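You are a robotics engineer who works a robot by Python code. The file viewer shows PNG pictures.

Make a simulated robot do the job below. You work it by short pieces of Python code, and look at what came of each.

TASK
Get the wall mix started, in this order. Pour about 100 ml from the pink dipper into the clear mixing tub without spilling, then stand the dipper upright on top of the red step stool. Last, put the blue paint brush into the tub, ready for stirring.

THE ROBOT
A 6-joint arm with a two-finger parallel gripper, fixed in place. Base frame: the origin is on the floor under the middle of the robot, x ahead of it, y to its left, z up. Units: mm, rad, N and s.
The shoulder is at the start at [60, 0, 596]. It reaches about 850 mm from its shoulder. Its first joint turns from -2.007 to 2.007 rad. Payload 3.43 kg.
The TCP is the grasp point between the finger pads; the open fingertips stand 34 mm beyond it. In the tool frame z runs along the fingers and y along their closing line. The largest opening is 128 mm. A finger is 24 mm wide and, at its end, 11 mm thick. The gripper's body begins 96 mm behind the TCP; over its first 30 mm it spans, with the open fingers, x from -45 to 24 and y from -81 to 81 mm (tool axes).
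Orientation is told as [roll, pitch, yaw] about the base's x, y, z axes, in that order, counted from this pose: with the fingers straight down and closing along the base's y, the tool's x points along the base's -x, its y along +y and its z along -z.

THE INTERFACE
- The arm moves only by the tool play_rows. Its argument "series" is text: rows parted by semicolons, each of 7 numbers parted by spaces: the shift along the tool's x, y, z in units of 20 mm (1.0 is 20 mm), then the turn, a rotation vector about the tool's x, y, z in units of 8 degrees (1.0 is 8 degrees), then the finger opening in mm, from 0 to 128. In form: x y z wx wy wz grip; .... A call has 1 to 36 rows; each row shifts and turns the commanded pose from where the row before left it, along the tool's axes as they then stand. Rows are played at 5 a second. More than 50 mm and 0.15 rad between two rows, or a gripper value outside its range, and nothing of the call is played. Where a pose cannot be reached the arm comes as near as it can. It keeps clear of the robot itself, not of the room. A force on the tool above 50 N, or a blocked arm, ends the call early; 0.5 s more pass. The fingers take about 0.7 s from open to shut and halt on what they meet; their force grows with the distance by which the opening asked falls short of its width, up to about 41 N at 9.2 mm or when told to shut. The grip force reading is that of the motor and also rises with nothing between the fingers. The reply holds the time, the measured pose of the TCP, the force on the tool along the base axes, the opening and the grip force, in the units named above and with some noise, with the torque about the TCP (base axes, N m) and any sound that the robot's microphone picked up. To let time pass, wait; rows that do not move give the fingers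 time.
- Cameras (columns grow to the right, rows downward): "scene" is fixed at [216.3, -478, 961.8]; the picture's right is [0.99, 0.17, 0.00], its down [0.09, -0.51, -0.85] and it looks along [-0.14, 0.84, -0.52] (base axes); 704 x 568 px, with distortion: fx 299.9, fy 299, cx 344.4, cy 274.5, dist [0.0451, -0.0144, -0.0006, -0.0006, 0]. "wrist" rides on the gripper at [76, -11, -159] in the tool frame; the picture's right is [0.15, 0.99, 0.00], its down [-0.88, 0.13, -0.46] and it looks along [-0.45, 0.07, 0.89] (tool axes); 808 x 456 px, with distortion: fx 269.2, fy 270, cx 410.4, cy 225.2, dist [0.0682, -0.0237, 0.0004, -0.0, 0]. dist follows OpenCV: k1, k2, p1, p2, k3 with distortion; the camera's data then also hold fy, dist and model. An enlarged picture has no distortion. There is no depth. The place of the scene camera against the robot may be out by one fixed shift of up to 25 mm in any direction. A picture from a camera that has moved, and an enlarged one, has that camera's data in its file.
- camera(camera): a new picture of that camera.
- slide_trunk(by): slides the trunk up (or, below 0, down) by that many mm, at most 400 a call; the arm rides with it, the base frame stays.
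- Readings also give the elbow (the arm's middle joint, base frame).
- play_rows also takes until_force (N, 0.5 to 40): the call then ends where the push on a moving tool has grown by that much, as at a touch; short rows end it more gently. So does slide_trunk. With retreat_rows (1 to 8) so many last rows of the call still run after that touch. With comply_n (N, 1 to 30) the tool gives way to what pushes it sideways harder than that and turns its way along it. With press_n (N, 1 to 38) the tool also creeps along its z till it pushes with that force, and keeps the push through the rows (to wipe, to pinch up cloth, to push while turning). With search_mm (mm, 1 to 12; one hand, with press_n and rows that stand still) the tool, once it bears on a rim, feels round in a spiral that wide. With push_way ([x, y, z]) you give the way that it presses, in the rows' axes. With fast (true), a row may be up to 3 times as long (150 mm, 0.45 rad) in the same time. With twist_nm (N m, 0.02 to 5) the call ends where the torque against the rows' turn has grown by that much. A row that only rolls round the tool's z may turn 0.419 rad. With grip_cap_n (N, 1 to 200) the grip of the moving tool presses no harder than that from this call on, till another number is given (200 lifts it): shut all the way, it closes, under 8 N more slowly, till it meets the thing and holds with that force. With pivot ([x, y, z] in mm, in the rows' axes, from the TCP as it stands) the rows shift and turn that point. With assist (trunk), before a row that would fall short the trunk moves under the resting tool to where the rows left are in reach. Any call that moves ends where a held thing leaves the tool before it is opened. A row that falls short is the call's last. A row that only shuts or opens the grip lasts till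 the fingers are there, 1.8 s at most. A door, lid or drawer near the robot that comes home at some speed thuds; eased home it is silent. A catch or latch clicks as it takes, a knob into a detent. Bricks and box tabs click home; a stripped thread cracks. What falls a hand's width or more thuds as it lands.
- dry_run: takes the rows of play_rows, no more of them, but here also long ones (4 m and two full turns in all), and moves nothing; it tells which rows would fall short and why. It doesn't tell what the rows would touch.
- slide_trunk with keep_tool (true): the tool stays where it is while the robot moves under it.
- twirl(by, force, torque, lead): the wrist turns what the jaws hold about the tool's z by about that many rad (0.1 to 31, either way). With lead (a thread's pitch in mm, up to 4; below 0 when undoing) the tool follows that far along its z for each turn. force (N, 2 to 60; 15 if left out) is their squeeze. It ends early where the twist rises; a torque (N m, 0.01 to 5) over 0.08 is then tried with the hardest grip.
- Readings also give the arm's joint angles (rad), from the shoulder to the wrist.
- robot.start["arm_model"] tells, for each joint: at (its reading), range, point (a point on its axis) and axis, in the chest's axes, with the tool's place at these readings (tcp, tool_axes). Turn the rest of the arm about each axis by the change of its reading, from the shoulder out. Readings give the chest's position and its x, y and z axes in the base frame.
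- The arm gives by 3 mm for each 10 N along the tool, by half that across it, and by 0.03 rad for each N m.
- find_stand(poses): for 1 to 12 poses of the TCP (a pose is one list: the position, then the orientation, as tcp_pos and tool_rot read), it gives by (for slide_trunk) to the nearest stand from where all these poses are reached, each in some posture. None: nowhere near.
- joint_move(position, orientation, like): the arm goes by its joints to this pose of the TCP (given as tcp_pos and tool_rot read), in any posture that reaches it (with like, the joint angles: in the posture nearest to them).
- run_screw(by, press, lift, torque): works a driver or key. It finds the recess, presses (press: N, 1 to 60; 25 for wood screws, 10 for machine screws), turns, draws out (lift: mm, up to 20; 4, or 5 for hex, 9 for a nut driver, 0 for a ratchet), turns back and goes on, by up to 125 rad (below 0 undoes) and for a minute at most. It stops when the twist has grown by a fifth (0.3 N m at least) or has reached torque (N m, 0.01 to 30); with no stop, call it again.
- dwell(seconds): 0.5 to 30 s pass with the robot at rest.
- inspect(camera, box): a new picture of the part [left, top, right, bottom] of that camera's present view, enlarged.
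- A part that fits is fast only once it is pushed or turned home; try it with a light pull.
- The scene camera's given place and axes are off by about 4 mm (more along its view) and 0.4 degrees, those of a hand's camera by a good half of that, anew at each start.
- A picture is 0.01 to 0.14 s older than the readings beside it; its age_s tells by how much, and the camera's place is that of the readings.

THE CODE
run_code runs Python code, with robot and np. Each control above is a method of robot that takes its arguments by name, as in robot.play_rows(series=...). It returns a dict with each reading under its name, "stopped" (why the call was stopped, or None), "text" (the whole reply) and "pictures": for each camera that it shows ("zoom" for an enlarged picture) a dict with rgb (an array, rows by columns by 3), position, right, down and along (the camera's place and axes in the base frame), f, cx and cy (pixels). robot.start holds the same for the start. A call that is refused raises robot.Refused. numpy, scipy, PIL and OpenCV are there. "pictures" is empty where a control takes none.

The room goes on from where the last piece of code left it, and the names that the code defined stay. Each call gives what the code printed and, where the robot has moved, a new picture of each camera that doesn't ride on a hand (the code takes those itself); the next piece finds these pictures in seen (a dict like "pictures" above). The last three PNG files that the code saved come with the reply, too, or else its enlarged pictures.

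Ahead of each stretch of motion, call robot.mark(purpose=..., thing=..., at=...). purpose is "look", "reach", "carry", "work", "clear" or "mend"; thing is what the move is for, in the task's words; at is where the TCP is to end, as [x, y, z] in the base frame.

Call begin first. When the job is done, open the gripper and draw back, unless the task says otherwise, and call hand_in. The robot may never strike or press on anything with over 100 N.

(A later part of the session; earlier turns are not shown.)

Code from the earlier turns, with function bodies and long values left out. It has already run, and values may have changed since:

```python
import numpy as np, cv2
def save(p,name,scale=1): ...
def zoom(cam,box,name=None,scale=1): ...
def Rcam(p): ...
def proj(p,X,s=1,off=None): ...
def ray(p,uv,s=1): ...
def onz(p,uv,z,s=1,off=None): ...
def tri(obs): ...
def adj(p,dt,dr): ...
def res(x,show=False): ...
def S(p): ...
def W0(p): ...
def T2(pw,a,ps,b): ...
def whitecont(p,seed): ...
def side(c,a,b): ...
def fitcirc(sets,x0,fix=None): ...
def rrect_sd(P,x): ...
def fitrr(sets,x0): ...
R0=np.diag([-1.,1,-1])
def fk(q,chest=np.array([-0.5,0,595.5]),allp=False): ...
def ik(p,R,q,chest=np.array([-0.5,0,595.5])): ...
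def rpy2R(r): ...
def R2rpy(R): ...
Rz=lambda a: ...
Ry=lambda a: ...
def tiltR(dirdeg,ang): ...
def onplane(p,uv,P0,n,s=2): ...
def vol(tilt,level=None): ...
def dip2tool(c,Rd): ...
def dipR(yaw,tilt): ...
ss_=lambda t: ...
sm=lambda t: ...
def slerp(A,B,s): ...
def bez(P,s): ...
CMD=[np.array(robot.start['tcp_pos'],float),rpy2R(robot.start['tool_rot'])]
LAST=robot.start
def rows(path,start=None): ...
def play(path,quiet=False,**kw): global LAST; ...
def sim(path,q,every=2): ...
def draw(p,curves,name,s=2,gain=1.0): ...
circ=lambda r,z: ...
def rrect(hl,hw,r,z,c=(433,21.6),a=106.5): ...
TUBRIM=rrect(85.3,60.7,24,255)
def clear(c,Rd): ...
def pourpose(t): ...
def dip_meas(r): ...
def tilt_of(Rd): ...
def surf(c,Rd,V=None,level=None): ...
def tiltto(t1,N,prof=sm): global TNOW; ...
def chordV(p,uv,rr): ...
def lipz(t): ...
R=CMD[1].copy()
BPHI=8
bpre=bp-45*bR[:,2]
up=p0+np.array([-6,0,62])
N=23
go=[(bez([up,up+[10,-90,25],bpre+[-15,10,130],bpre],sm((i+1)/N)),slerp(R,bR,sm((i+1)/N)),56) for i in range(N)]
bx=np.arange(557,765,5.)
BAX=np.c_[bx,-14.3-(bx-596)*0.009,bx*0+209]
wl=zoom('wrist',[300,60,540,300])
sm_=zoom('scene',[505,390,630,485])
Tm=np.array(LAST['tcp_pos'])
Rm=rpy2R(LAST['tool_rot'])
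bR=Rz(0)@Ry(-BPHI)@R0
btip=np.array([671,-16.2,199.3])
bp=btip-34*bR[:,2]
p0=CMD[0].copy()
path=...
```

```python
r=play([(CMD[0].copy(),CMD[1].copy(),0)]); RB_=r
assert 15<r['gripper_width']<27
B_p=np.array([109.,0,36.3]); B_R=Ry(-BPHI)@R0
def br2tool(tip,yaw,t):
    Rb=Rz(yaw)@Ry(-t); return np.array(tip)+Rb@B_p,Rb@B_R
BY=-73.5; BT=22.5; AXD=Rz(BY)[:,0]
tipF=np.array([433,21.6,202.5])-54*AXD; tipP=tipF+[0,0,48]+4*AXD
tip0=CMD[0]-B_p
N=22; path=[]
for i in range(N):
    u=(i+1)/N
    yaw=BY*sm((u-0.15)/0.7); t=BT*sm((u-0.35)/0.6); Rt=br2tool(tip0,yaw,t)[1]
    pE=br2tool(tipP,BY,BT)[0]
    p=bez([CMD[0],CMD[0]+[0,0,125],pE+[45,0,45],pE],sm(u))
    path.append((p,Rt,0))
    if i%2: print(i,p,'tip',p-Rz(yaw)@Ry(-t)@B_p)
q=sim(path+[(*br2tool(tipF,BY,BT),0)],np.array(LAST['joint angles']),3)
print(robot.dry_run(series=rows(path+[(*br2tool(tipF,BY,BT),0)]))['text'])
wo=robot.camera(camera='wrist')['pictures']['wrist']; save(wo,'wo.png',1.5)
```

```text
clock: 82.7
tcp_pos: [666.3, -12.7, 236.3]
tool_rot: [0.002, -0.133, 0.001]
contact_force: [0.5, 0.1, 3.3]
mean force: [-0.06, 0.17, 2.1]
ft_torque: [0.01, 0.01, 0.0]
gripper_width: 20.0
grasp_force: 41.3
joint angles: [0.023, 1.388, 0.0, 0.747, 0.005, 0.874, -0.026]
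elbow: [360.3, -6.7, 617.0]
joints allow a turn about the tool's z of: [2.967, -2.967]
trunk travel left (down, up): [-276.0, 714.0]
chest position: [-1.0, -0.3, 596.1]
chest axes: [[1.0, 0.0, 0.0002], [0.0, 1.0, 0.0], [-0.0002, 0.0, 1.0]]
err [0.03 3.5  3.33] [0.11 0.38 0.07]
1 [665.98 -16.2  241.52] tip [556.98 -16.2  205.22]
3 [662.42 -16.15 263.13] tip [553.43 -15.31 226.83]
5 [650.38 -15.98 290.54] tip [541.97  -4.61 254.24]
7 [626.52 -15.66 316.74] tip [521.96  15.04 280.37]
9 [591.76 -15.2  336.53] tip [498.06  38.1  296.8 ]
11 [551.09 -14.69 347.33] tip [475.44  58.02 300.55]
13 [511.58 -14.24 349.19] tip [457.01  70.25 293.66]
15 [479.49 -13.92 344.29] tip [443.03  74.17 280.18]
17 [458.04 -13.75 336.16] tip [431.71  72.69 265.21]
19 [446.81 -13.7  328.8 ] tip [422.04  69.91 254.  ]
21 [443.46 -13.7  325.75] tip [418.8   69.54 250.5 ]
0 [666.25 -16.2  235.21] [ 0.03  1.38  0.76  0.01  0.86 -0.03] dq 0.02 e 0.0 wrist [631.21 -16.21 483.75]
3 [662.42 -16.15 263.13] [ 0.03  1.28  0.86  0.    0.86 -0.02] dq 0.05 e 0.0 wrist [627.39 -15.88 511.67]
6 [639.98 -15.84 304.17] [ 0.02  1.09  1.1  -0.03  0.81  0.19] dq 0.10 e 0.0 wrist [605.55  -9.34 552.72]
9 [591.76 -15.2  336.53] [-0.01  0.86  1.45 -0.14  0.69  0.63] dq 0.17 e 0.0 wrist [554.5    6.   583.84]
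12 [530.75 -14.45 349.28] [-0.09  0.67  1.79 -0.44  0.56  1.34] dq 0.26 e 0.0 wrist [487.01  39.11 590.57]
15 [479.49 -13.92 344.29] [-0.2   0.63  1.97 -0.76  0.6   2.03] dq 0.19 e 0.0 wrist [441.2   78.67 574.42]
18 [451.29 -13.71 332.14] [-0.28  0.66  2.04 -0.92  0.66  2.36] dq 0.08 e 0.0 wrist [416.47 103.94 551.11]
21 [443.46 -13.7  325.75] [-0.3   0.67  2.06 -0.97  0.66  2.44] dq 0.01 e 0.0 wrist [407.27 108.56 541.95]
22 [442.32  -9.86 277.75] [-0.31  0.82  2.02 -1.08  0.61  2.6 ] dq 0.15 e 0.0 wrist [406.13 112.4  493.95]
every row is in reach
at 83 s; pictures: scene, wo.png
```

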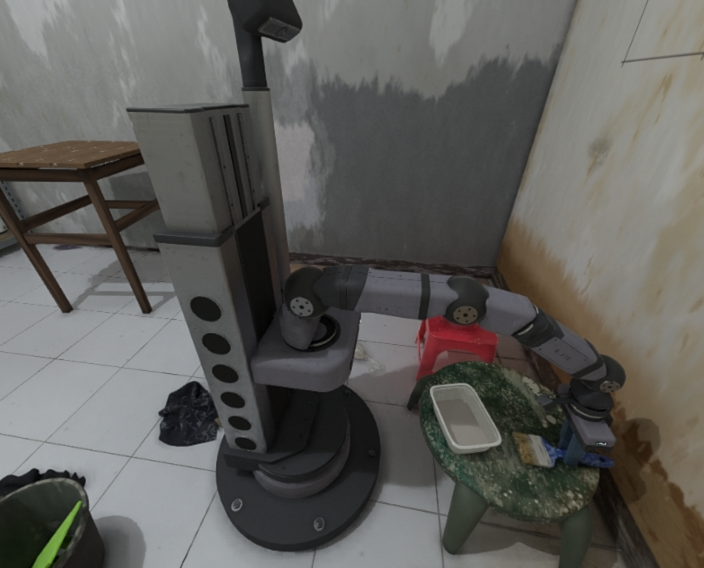

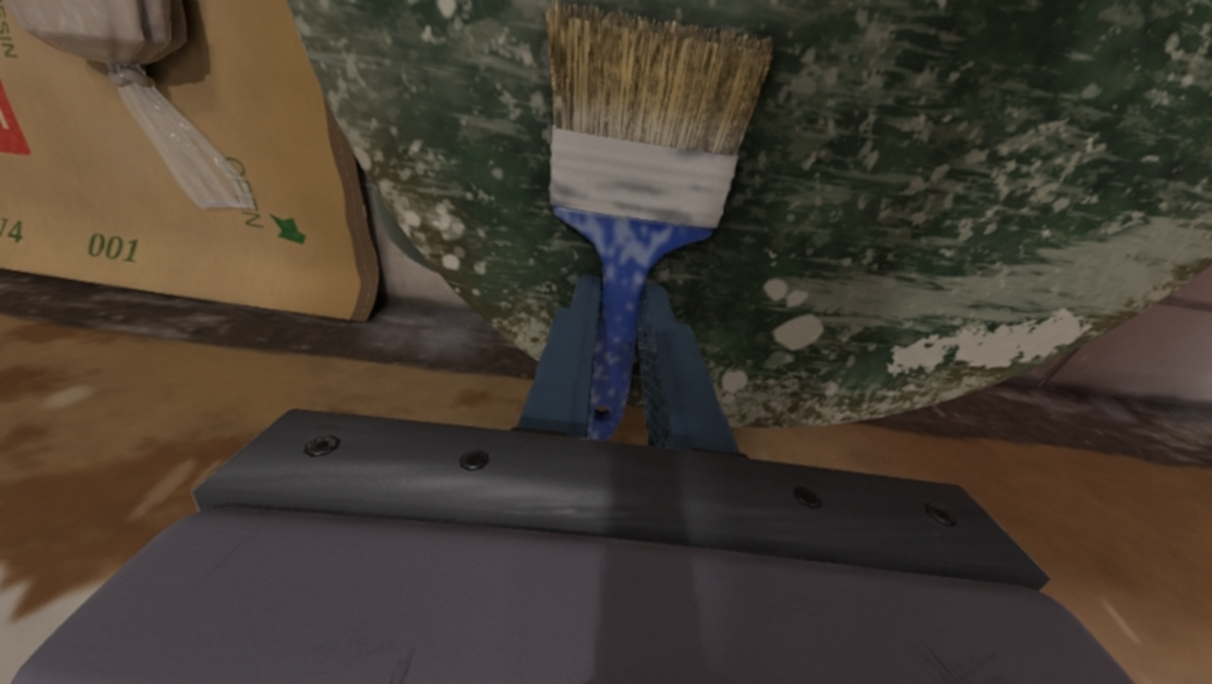

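```python
CMD[0]=CMD[0]+[0,2.5,2.0]
tipP=tipF+[0,0,56]+4*AXD; pE=br2tool(tipP,BY,BT)[0]
N=20; path=[]
for i in range(N):
    u=(i+1)/N
    yaw=BY*sm((u-0.12)/0.76); t=BT*sm((u-0.35)/0.62); Rt=br2tool(tip0,yaw,t)[1]
    path.append((bez([CMD[0],CMD[0]+[0,0,125],pE+[45,0,35],pE],sm(u)),Rt,0))
robot.mark(purpose='carry',thing='blue paint brush',at=[float(v) for v in br2tool(tipF,BY,BT)[0]])
r=play(path)
def br_meas(r):
    Rb=rpy2R(r['tool_rot'])@B_R.T; return np.array(r['tcp_pos'])-Rb@B_p,Rb
ys=np.arange(-36,37,6.)
BM=np.r_[np.c_[ys*0+1,ys,ys*0+7],np.c_[ys*0+39,ys,ys*0+11],np.c_[ys*0+67,ys,ys*0+11],np.c_[bx-557,bx*0,bx*0+9]]
tip,Rb=br_meas(r); print(tip)
wp=robot.camera(camera='wrist')['pictures']['wrist']
draw(wp,[(BM@Rb.T+tip,(0,255,0)),(TUBRIM,(255,255,0)),(BM[:13]@Rb.T+tipF,(255,0,0))],'wp.png',gain=1.2)
so=zoom('scene',[410,355,530,475]); draw(S(so),[(BM@Rb.T+tip,(0,255,0)),(TUBRIM,(255,255,0))],'so.png',gain=1.4)
```

```text
clock: 86.9
tcp_pos: [443.2, -15.9, 335.0]
tool_rot: [-0.013, -0.532, -1.271]
contact_force: [-0.1, 0.5, -1.0]
ft_torque: [0.0, -0.05, -0.01]
gripper_width: 19.8
grasp_force: 41.2
joint angles: [-0.298, 0.648, 0.0, 2.065, -0.942, 0.677, 2.398]
elbow: [259.8, 61.1, 808.9]
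joints allow a turn about the tool's z of: [0.524, -5.411]
trunk travel left (down, up): [-276.0, 714.0]
chest position: [-0.9, -0.3, 596.1]
chest axes: [[1.0, 0.0, 0.0], [0.0, 1.0, 0.0], [0.0, 0.0, 1.0]]
err [-0.26 -2.2   1.25] [-0.17  0.62  0.3 ]
[417.3   66.98 259.78]
None {'position': array([ 216.3, -478. ,  961.8]), 'right': array([0.99, 0.17, 0.  ]), 'down': array([ 0.09, -0.51, -0.85]), 'along': array([-0.14,  0.84, -0.52]), 'f': 1445.1, 'cx': -244.1, 'cy': -383.4, 'age_s': 0.026} (570, 704, 3)
at 87 s; pictures: scene, wp.png, so.png
```

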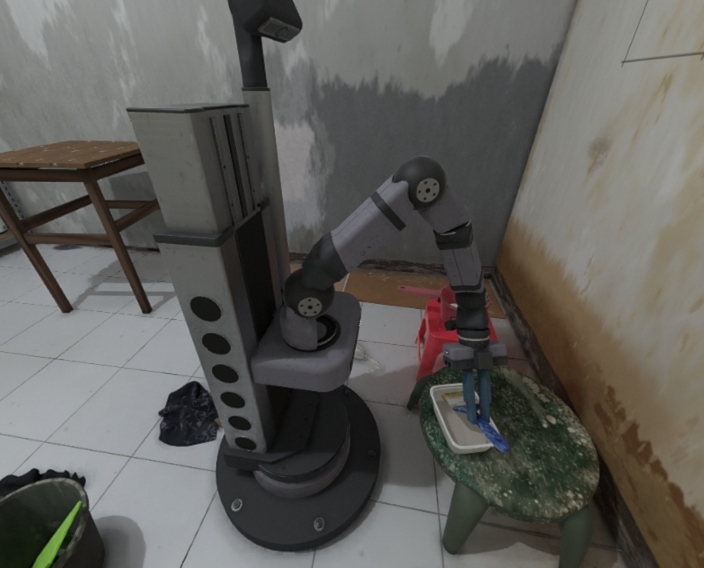

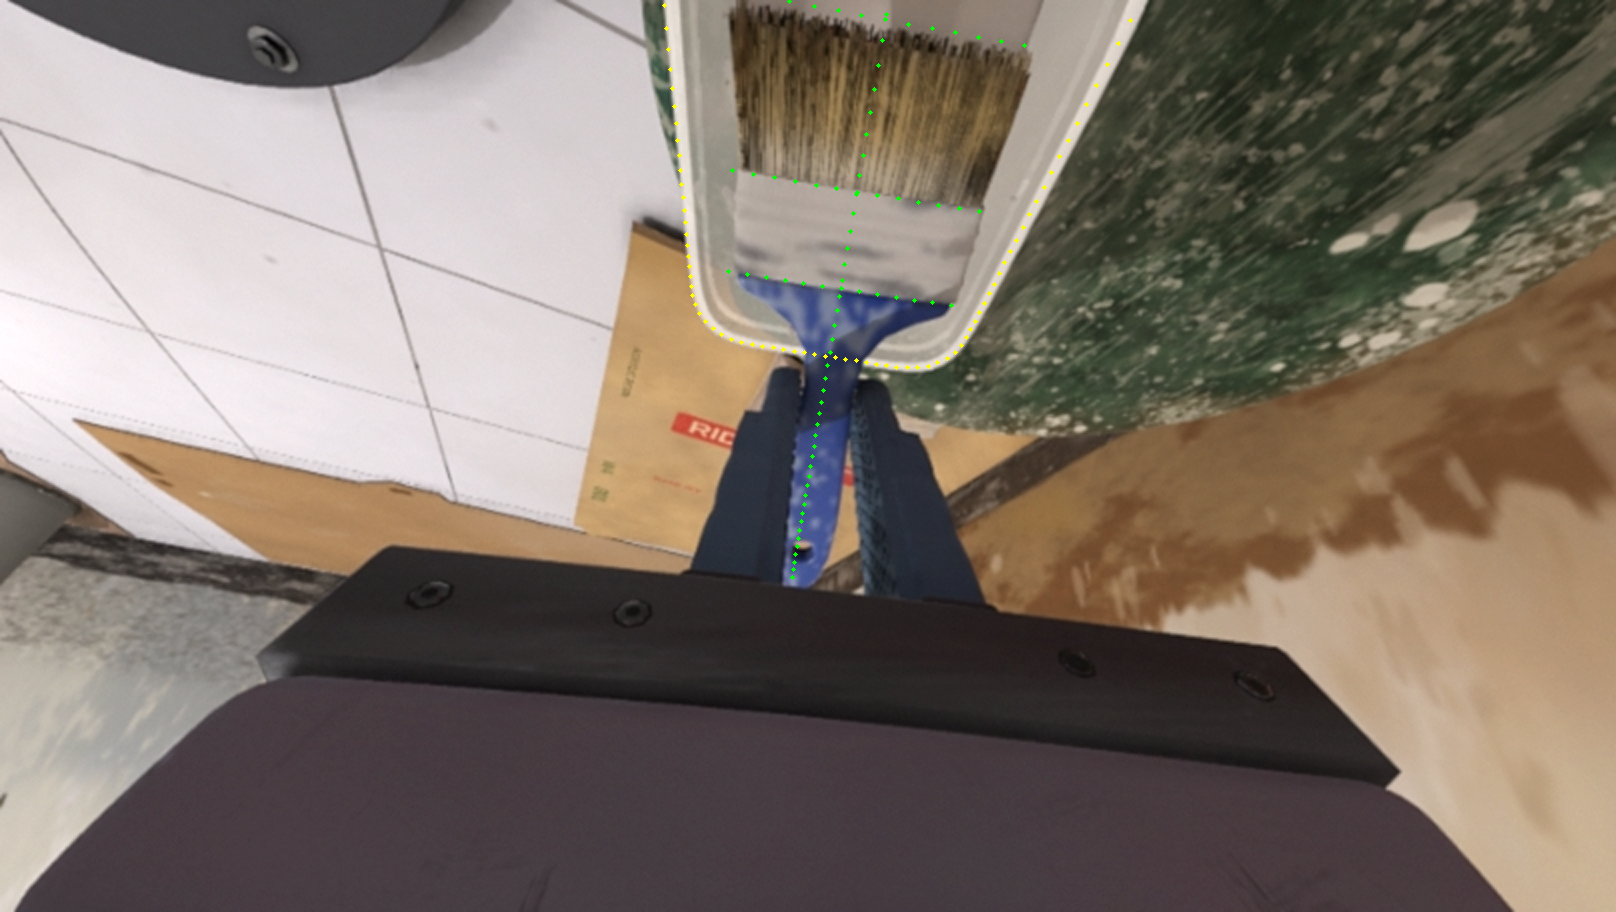

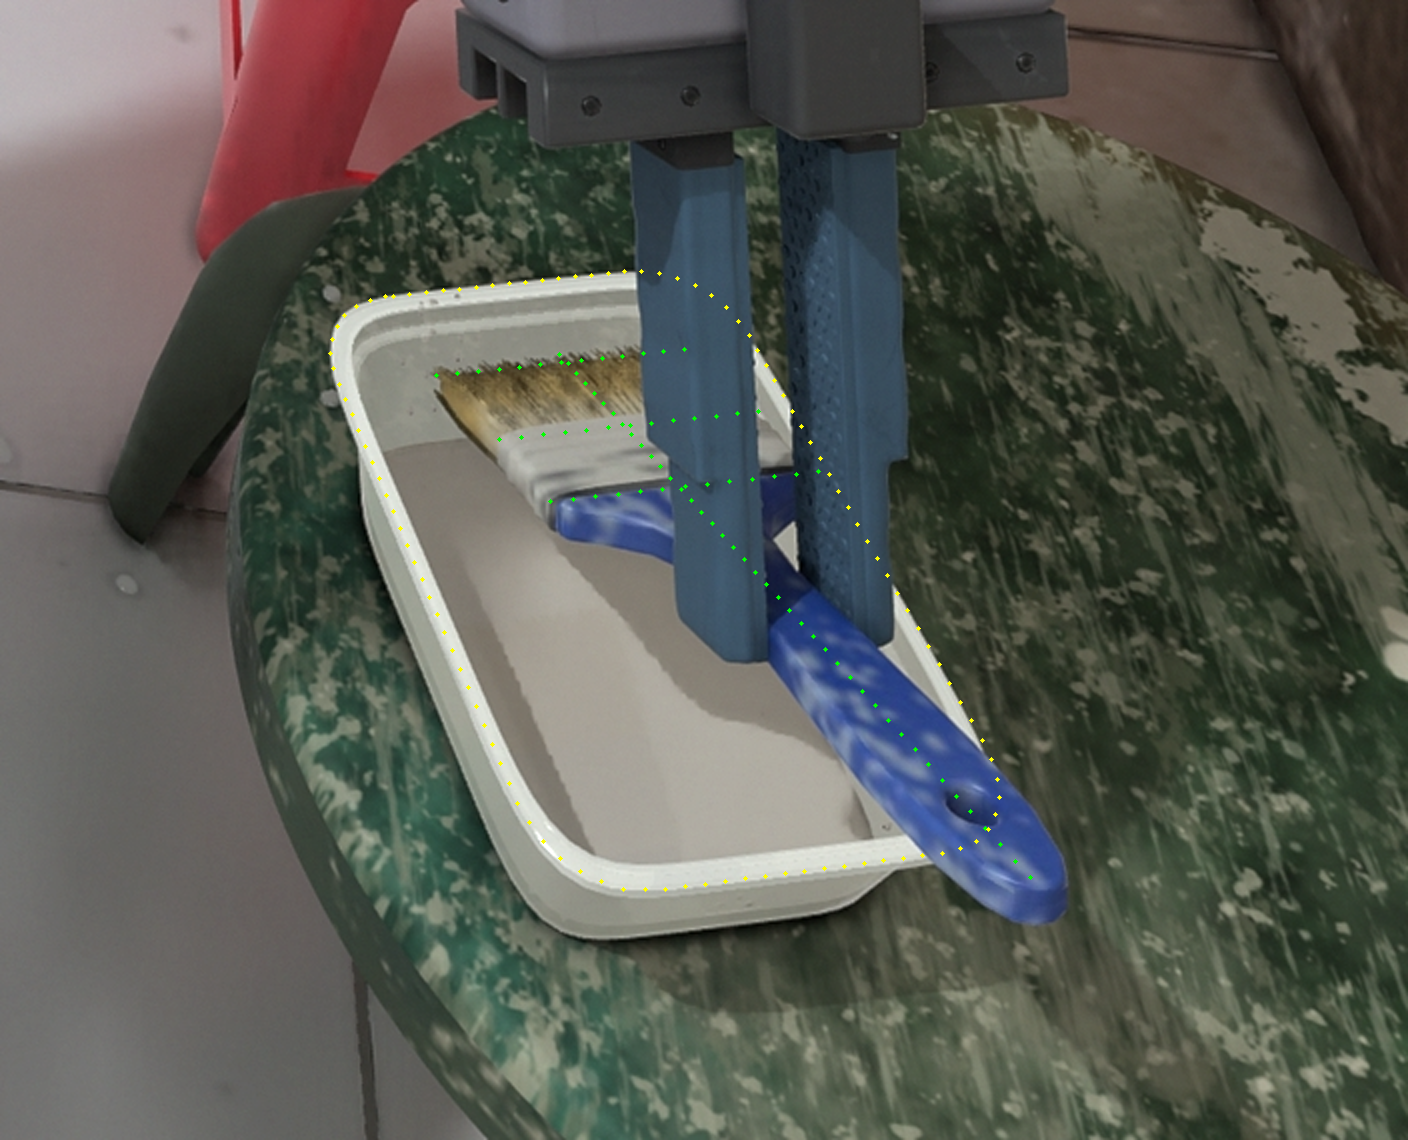

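```python
tgt=np.array([433,21.6,201.5])-54*AXD
dl=tgt-tip; print(dl); p0=CMD[0].copy(); R=CMD[1].copy()
path=[(p0+dl*s,R,0) for s in (0.08,0.17,0.26,0.35,0.44,0.53,0.62,0.71,0.79,0.86,0.92,0.965,1.0)]
r=play(path,until_force=2)
tip,Rb=br_meas(r); print(tip)
wp=robot.camera(camera='wrist')['pictures']['wrist']
draw(wp,[(TUBRIM,(255,255,0))],'wp.png',gain=1.2)
so=zoom('scene',[420,370,520,475]); draw(S(so),[(TUBRIM,(255,255,0))],'so.png',gain=1.4)
```

```text
[  0.37   6.39 -58.28]
clock: 90.1
tcp_pos: [443.5, -7.6, 274.5]
tool_rot: [-0.004, -0.534, -1.275]
contact_force: [1.1, -0.9, -0.5]
ft_torque: [-0.02, -0.01, -0.02]
gripper_width: 19.8
grasp_force: 41.3
joint angles: [-0.319, 0.829, 0.0, 2.009, -1.08, 0.614, 2.594]
elbow: [291.4, 74.7, 772.0]
joints allow a turn about the tool's z of: [0.349, -5.585]
trunk travel left (down, up): [-276.0, 714.0]
chest position: [-0.9, -0.3, 596.1]
chest axes: [[1.0, 0.0, 0.0], [0.0, 1.0, 0.0], [0.0, 0.0, 1.0]]
err [-0.32 -0.3  -0.97] [-0.15  0.16  0.33]
[418.15  75.3  199.11]
None {'position': array([ 216.3, -478. ,  961.8]), 'right': array([0.99, 0.17, 0.  ]), 'down': array([ 0.09, -0.51, -0.85]), 'along': array([-0.14,  0.84, -0.52]), 'f': 1653.2, 'cx': -329.9, 'cy': -520.6, 'age_s': 0.047} (570, 704, 3)
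at 90 s; pictures: scene, wp.png, so.png
```

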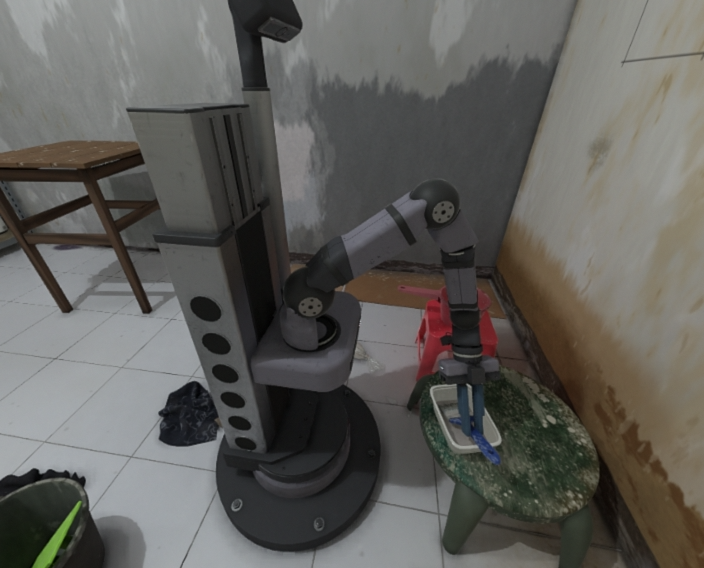

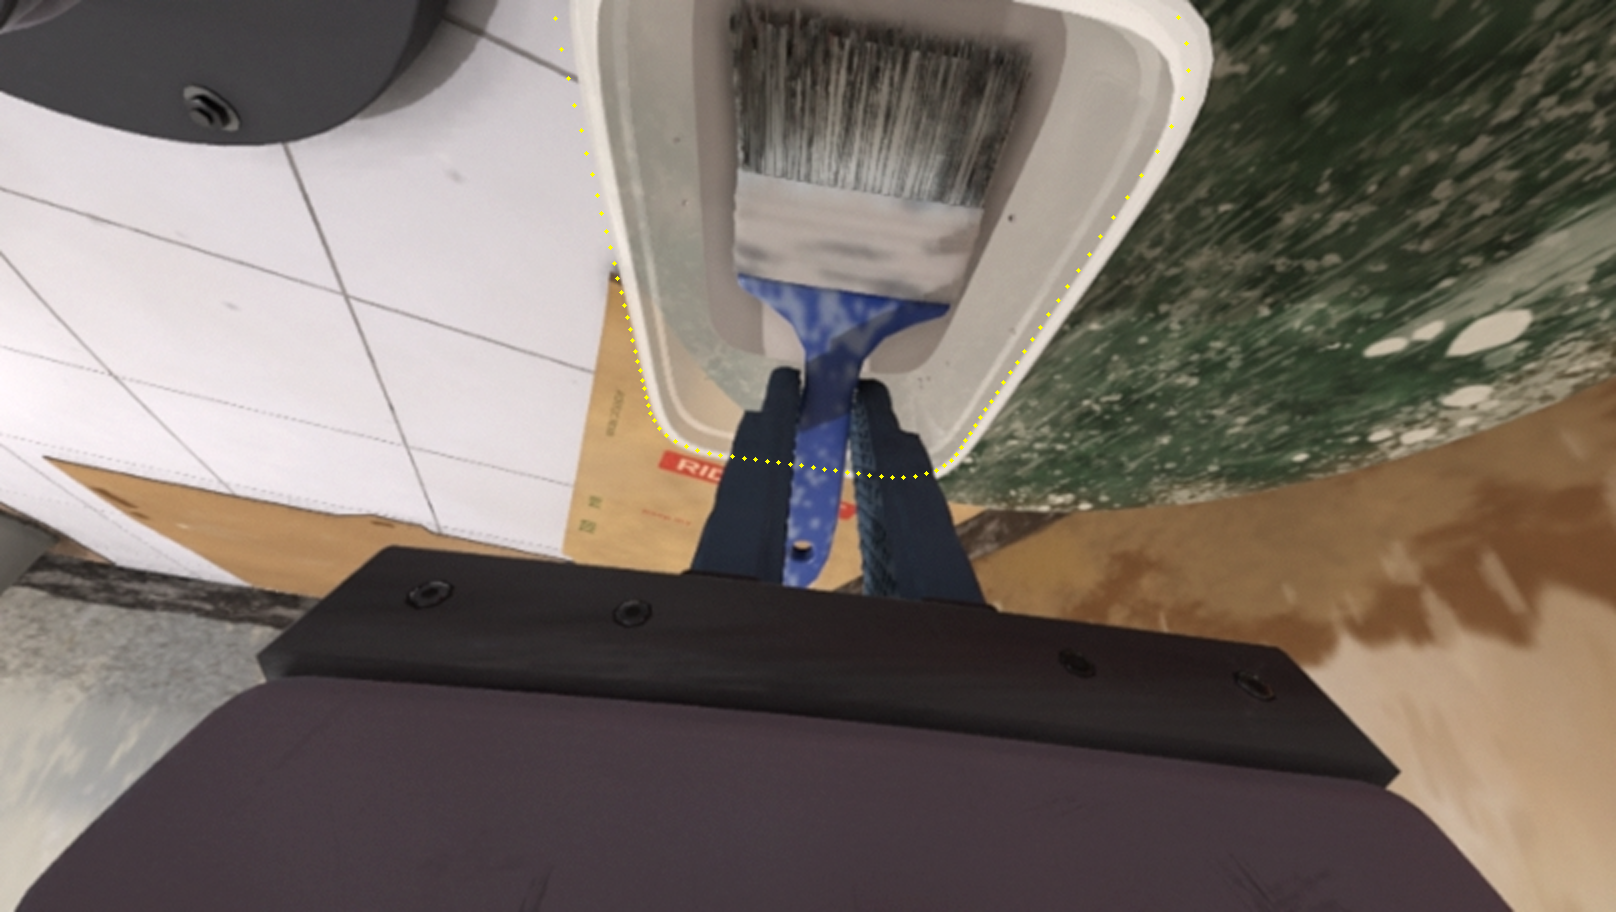

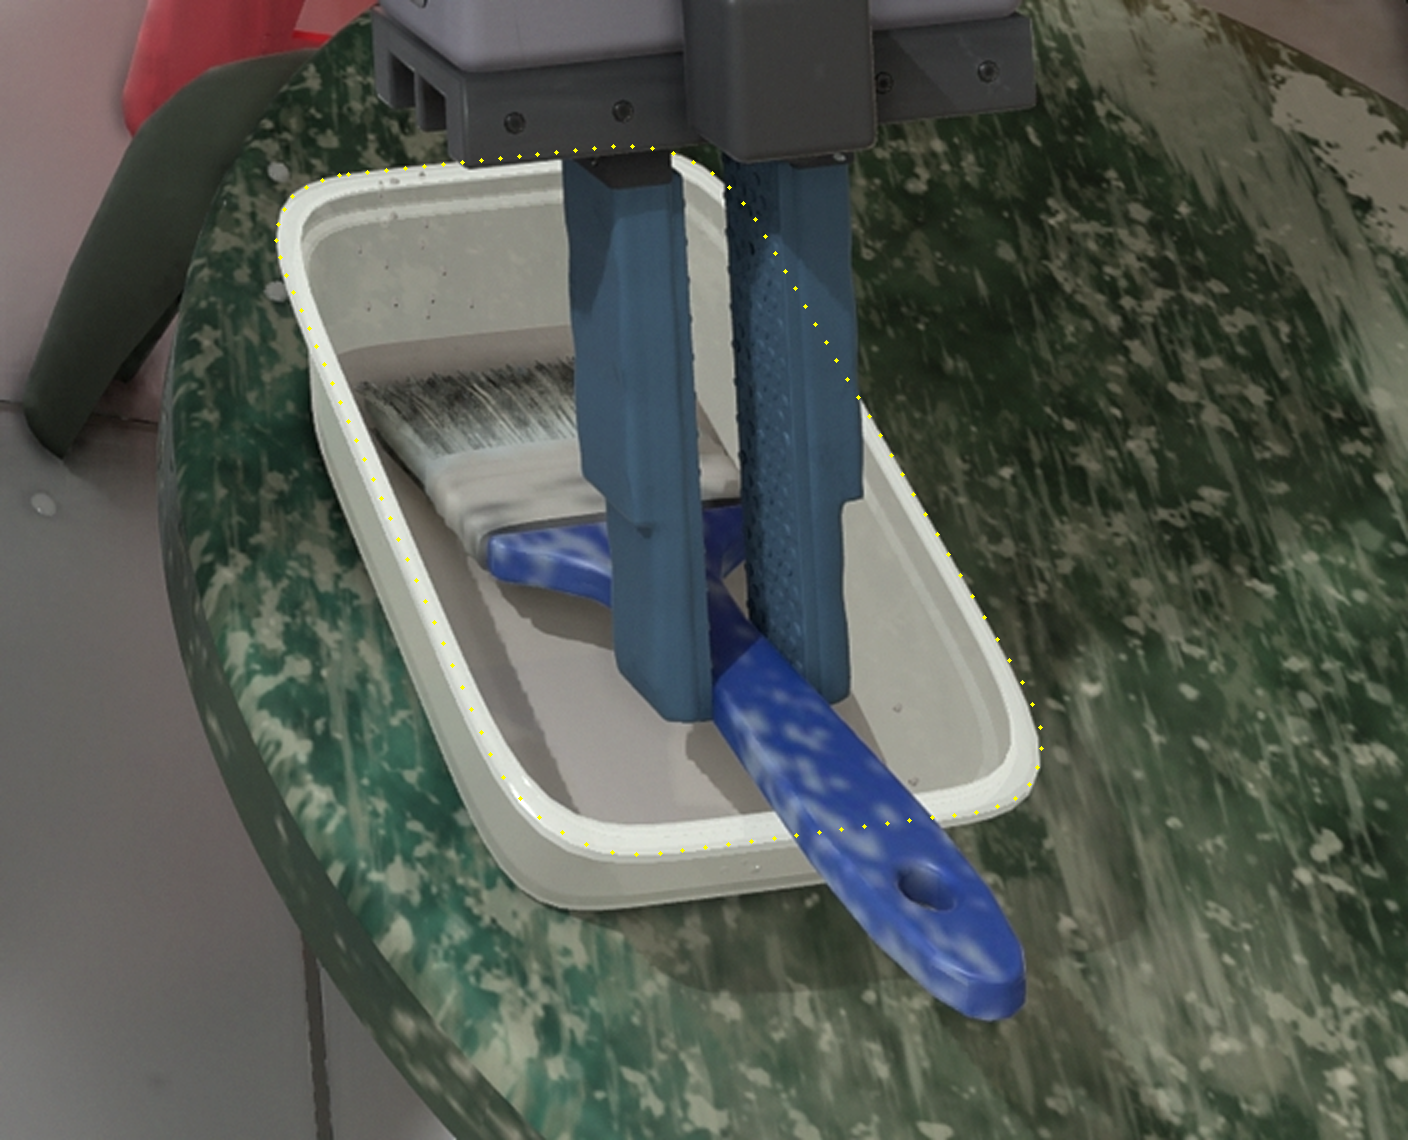

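```python
p0=CMD[0].copy(); R=CMD[1].copy(); pe=p0+np.array([5,25,165])
robot.mark(purpose='clear',thing='blue paint brush',at=[float(v) for v in pe])
N=10
path=[(p0,R,46)]+[(p0+(pe-p0)*sm((i+1)/N),R,46 if i<3 else min(100,46+(i-2)*12)) for i in range(N)]
d=robot.dry_run(series=rows(path))['text']; print(d); assert 'every row is in reach' in d
r=play(path)
wq=robot.camera(camera='wrist')['pictures']['wrist']; save(wq,'wq.png',1.5)
sq=zoom('scene',[420,370,520,475]); draw(S(sq),[(TUBRIM,(255,255,0))],'sq.png',gain=1.4)
sr=zoom('scene',[370,260,620,500],'sr.png',2)
```

```text
every row is in reach
clock: 92.9
tcp_pos: [448.5, 17.6, 441.8]
tool_rot: [-0.003, -0.529, -1.278]
contact_force: [1.5, -0.3, -0.4]
ft_torque: [0.01, 0.01, 0.0]
gripper_width: 99.8
grasp_force: 0.1
joint angles: [-0.375, 0.398, 0.0, 1.997, -0.682, 0.923, 2.124]
elbow: [197.6, 56.4, 856.9]
joints allow a turn about the tool's z of: [0.873, -5.061]
trunk travel left (down, up): [-276.0, 714.0]
chest position: [-0.9, -0.3, 596.1]
chest axes: [[1.0, 0.0, 0.0], [0.0, 1.0, 0.0], [0.0, 0.0, 1.0]]
err [-0.32 -0.1   1.33] [0.14 0.2  0.19]
None {'position': array([ 216.3, -478. ,  961.8]), 'right': array([0.99, 0.17, 0.  ]), 'down': array([ 0.09, -0.51, -0.85]), 'along': array([-0.14,  0.84, -0.52]), 'f': 1653.2, 'cx': -329.9, 'cy': -520.6, 'age_s': 0.033} (570, 704, 3)
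sr.png {'position': array([ 216.3, -478. ,  961.8]), 'right': array([0.99, 0.17, 0.  ]), 'down': array([ 0.09, -0.51, -0.85]), 'along': array([-0.14,  0.84, -0.52]), 'f': 722.3, 'cx': -2.1, 'cy': 34.9, 'age_s': 0.033} (570, 704, 3)
at 93 s; pictures: scene, wq.png, sq.png, sr.png
```

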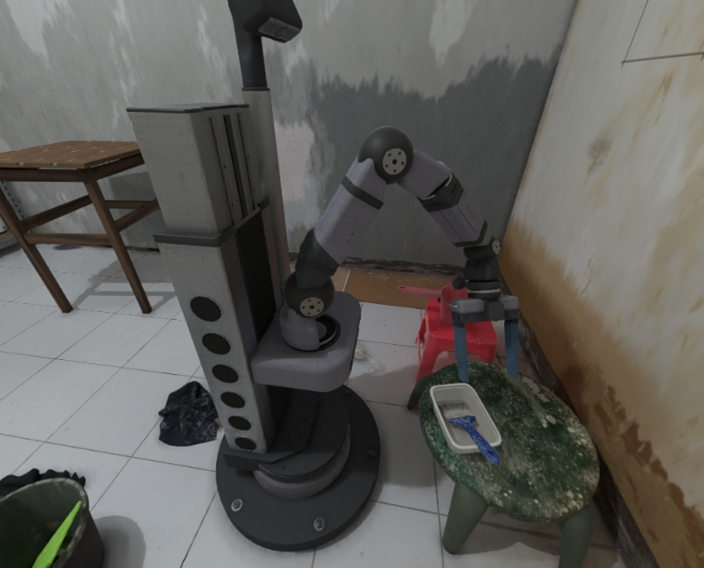

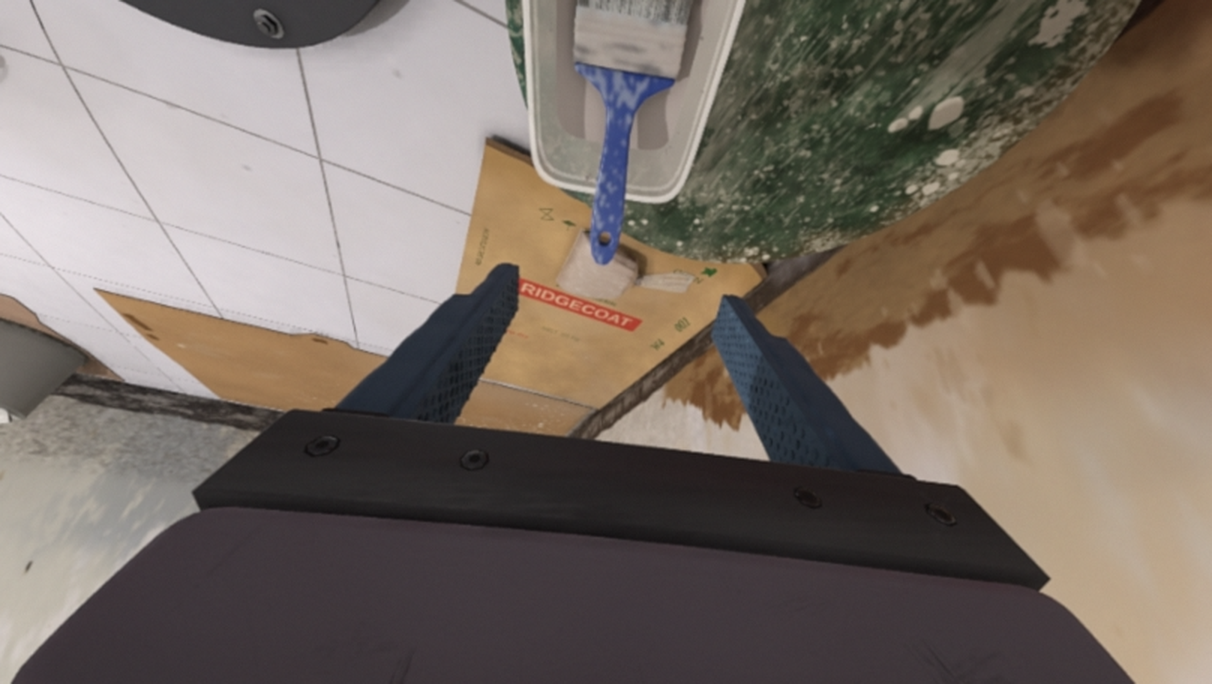

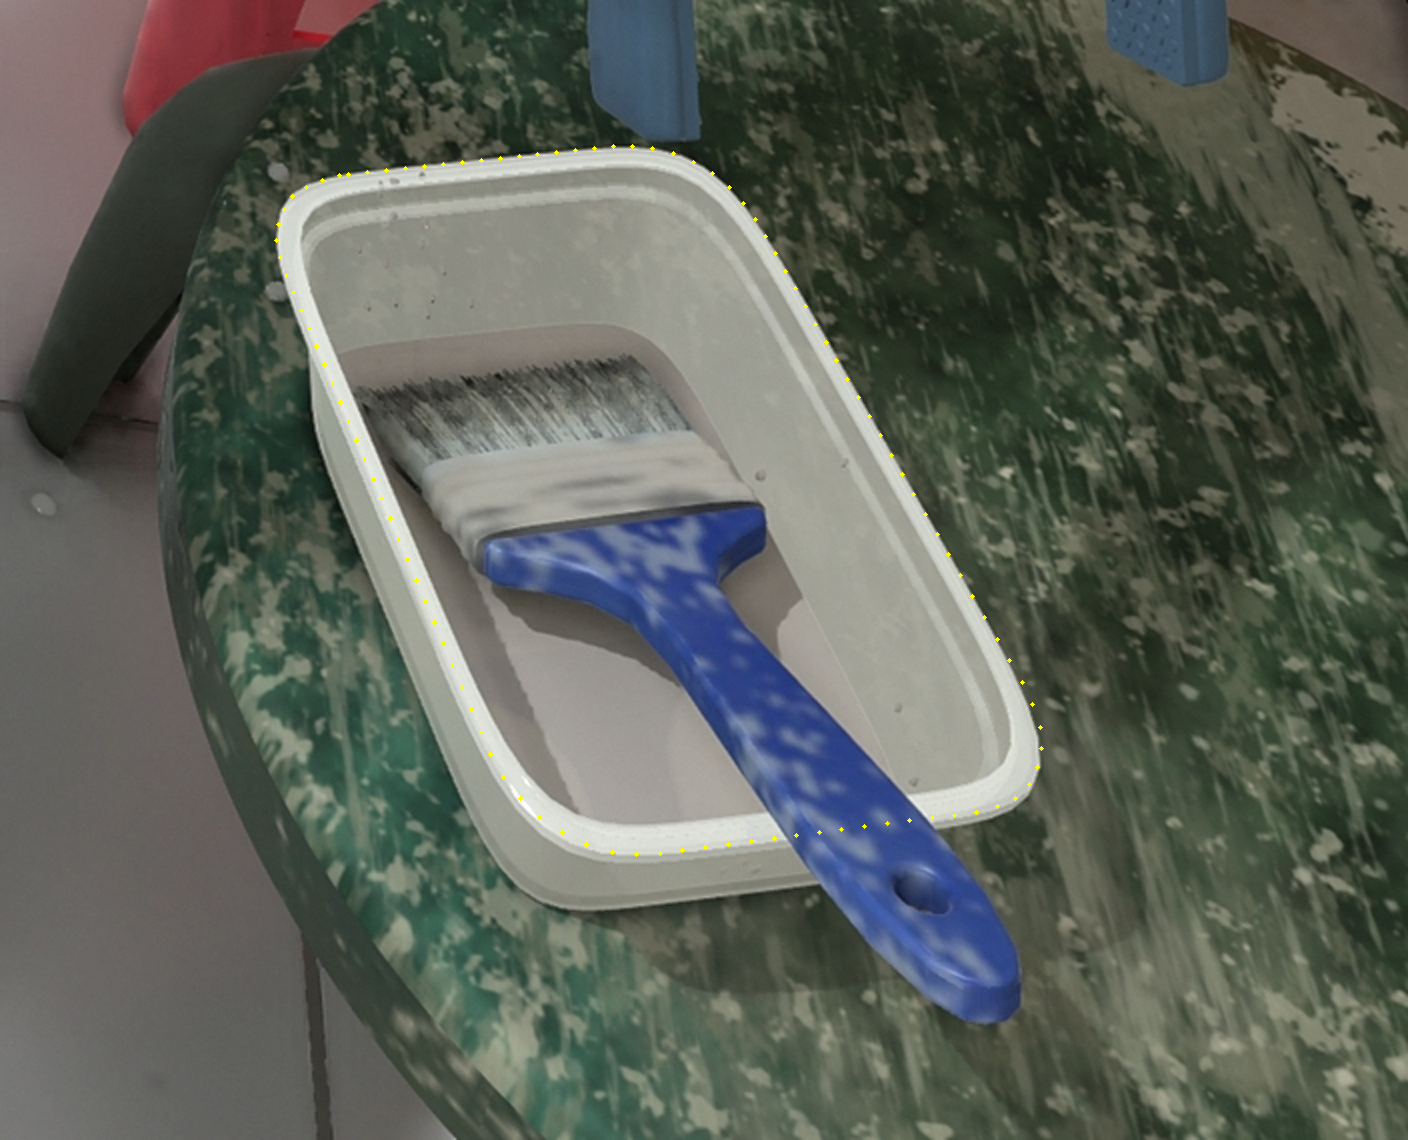

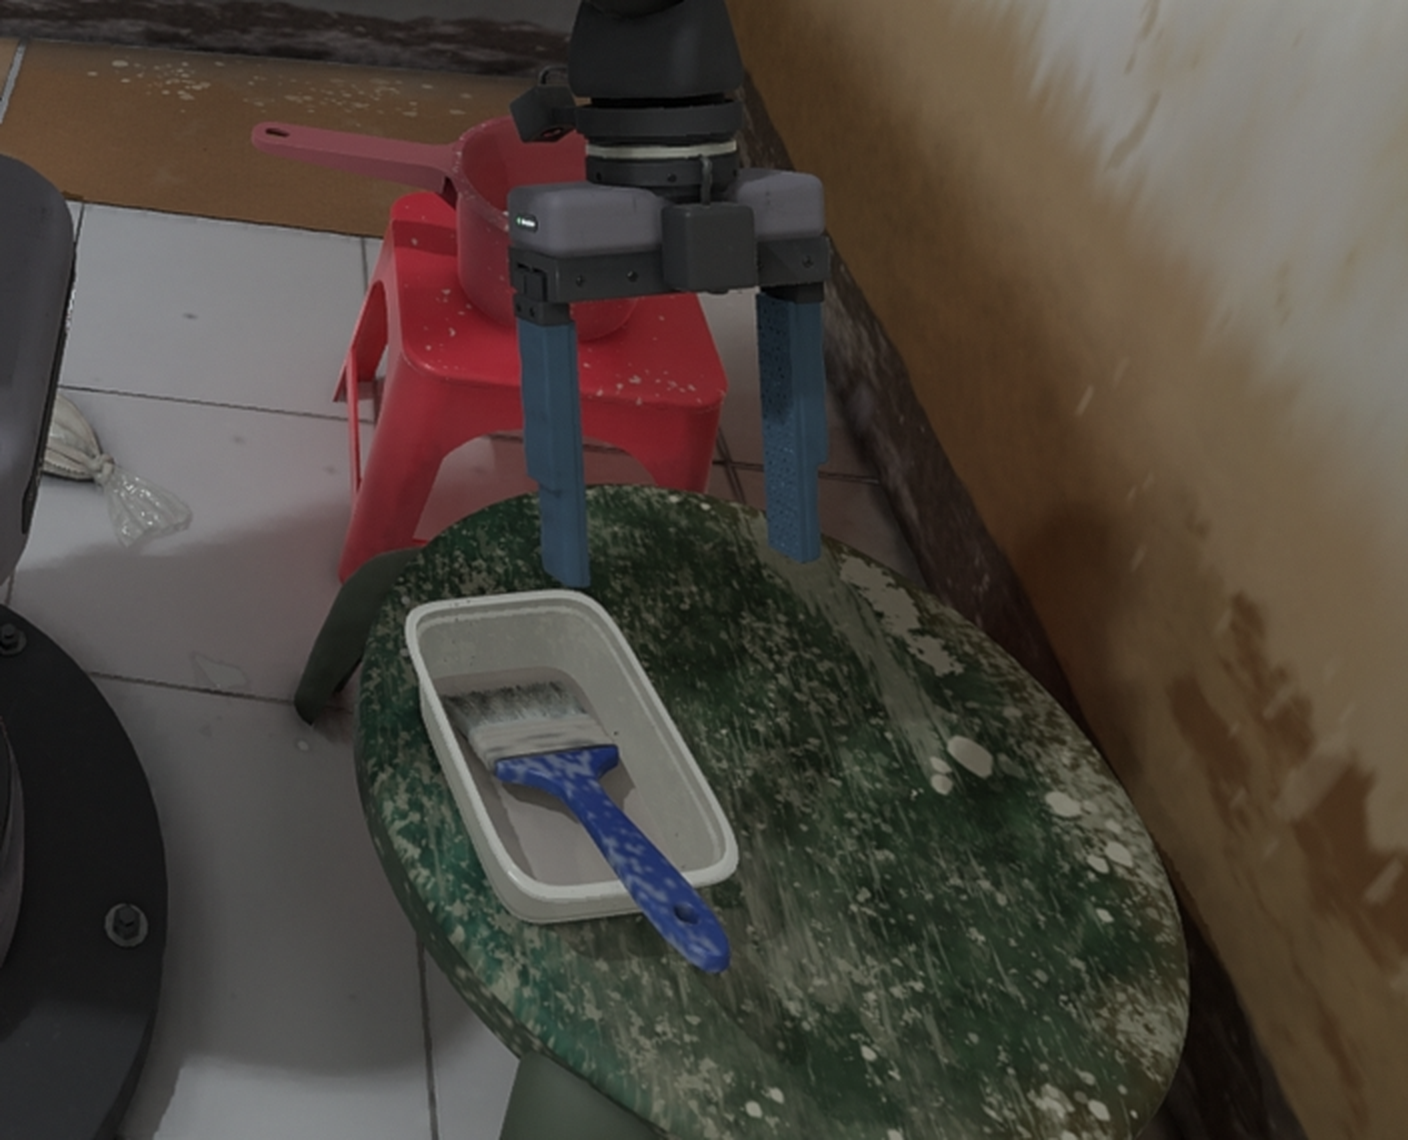

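Request:
hand_in()

```text
Handed in.
```

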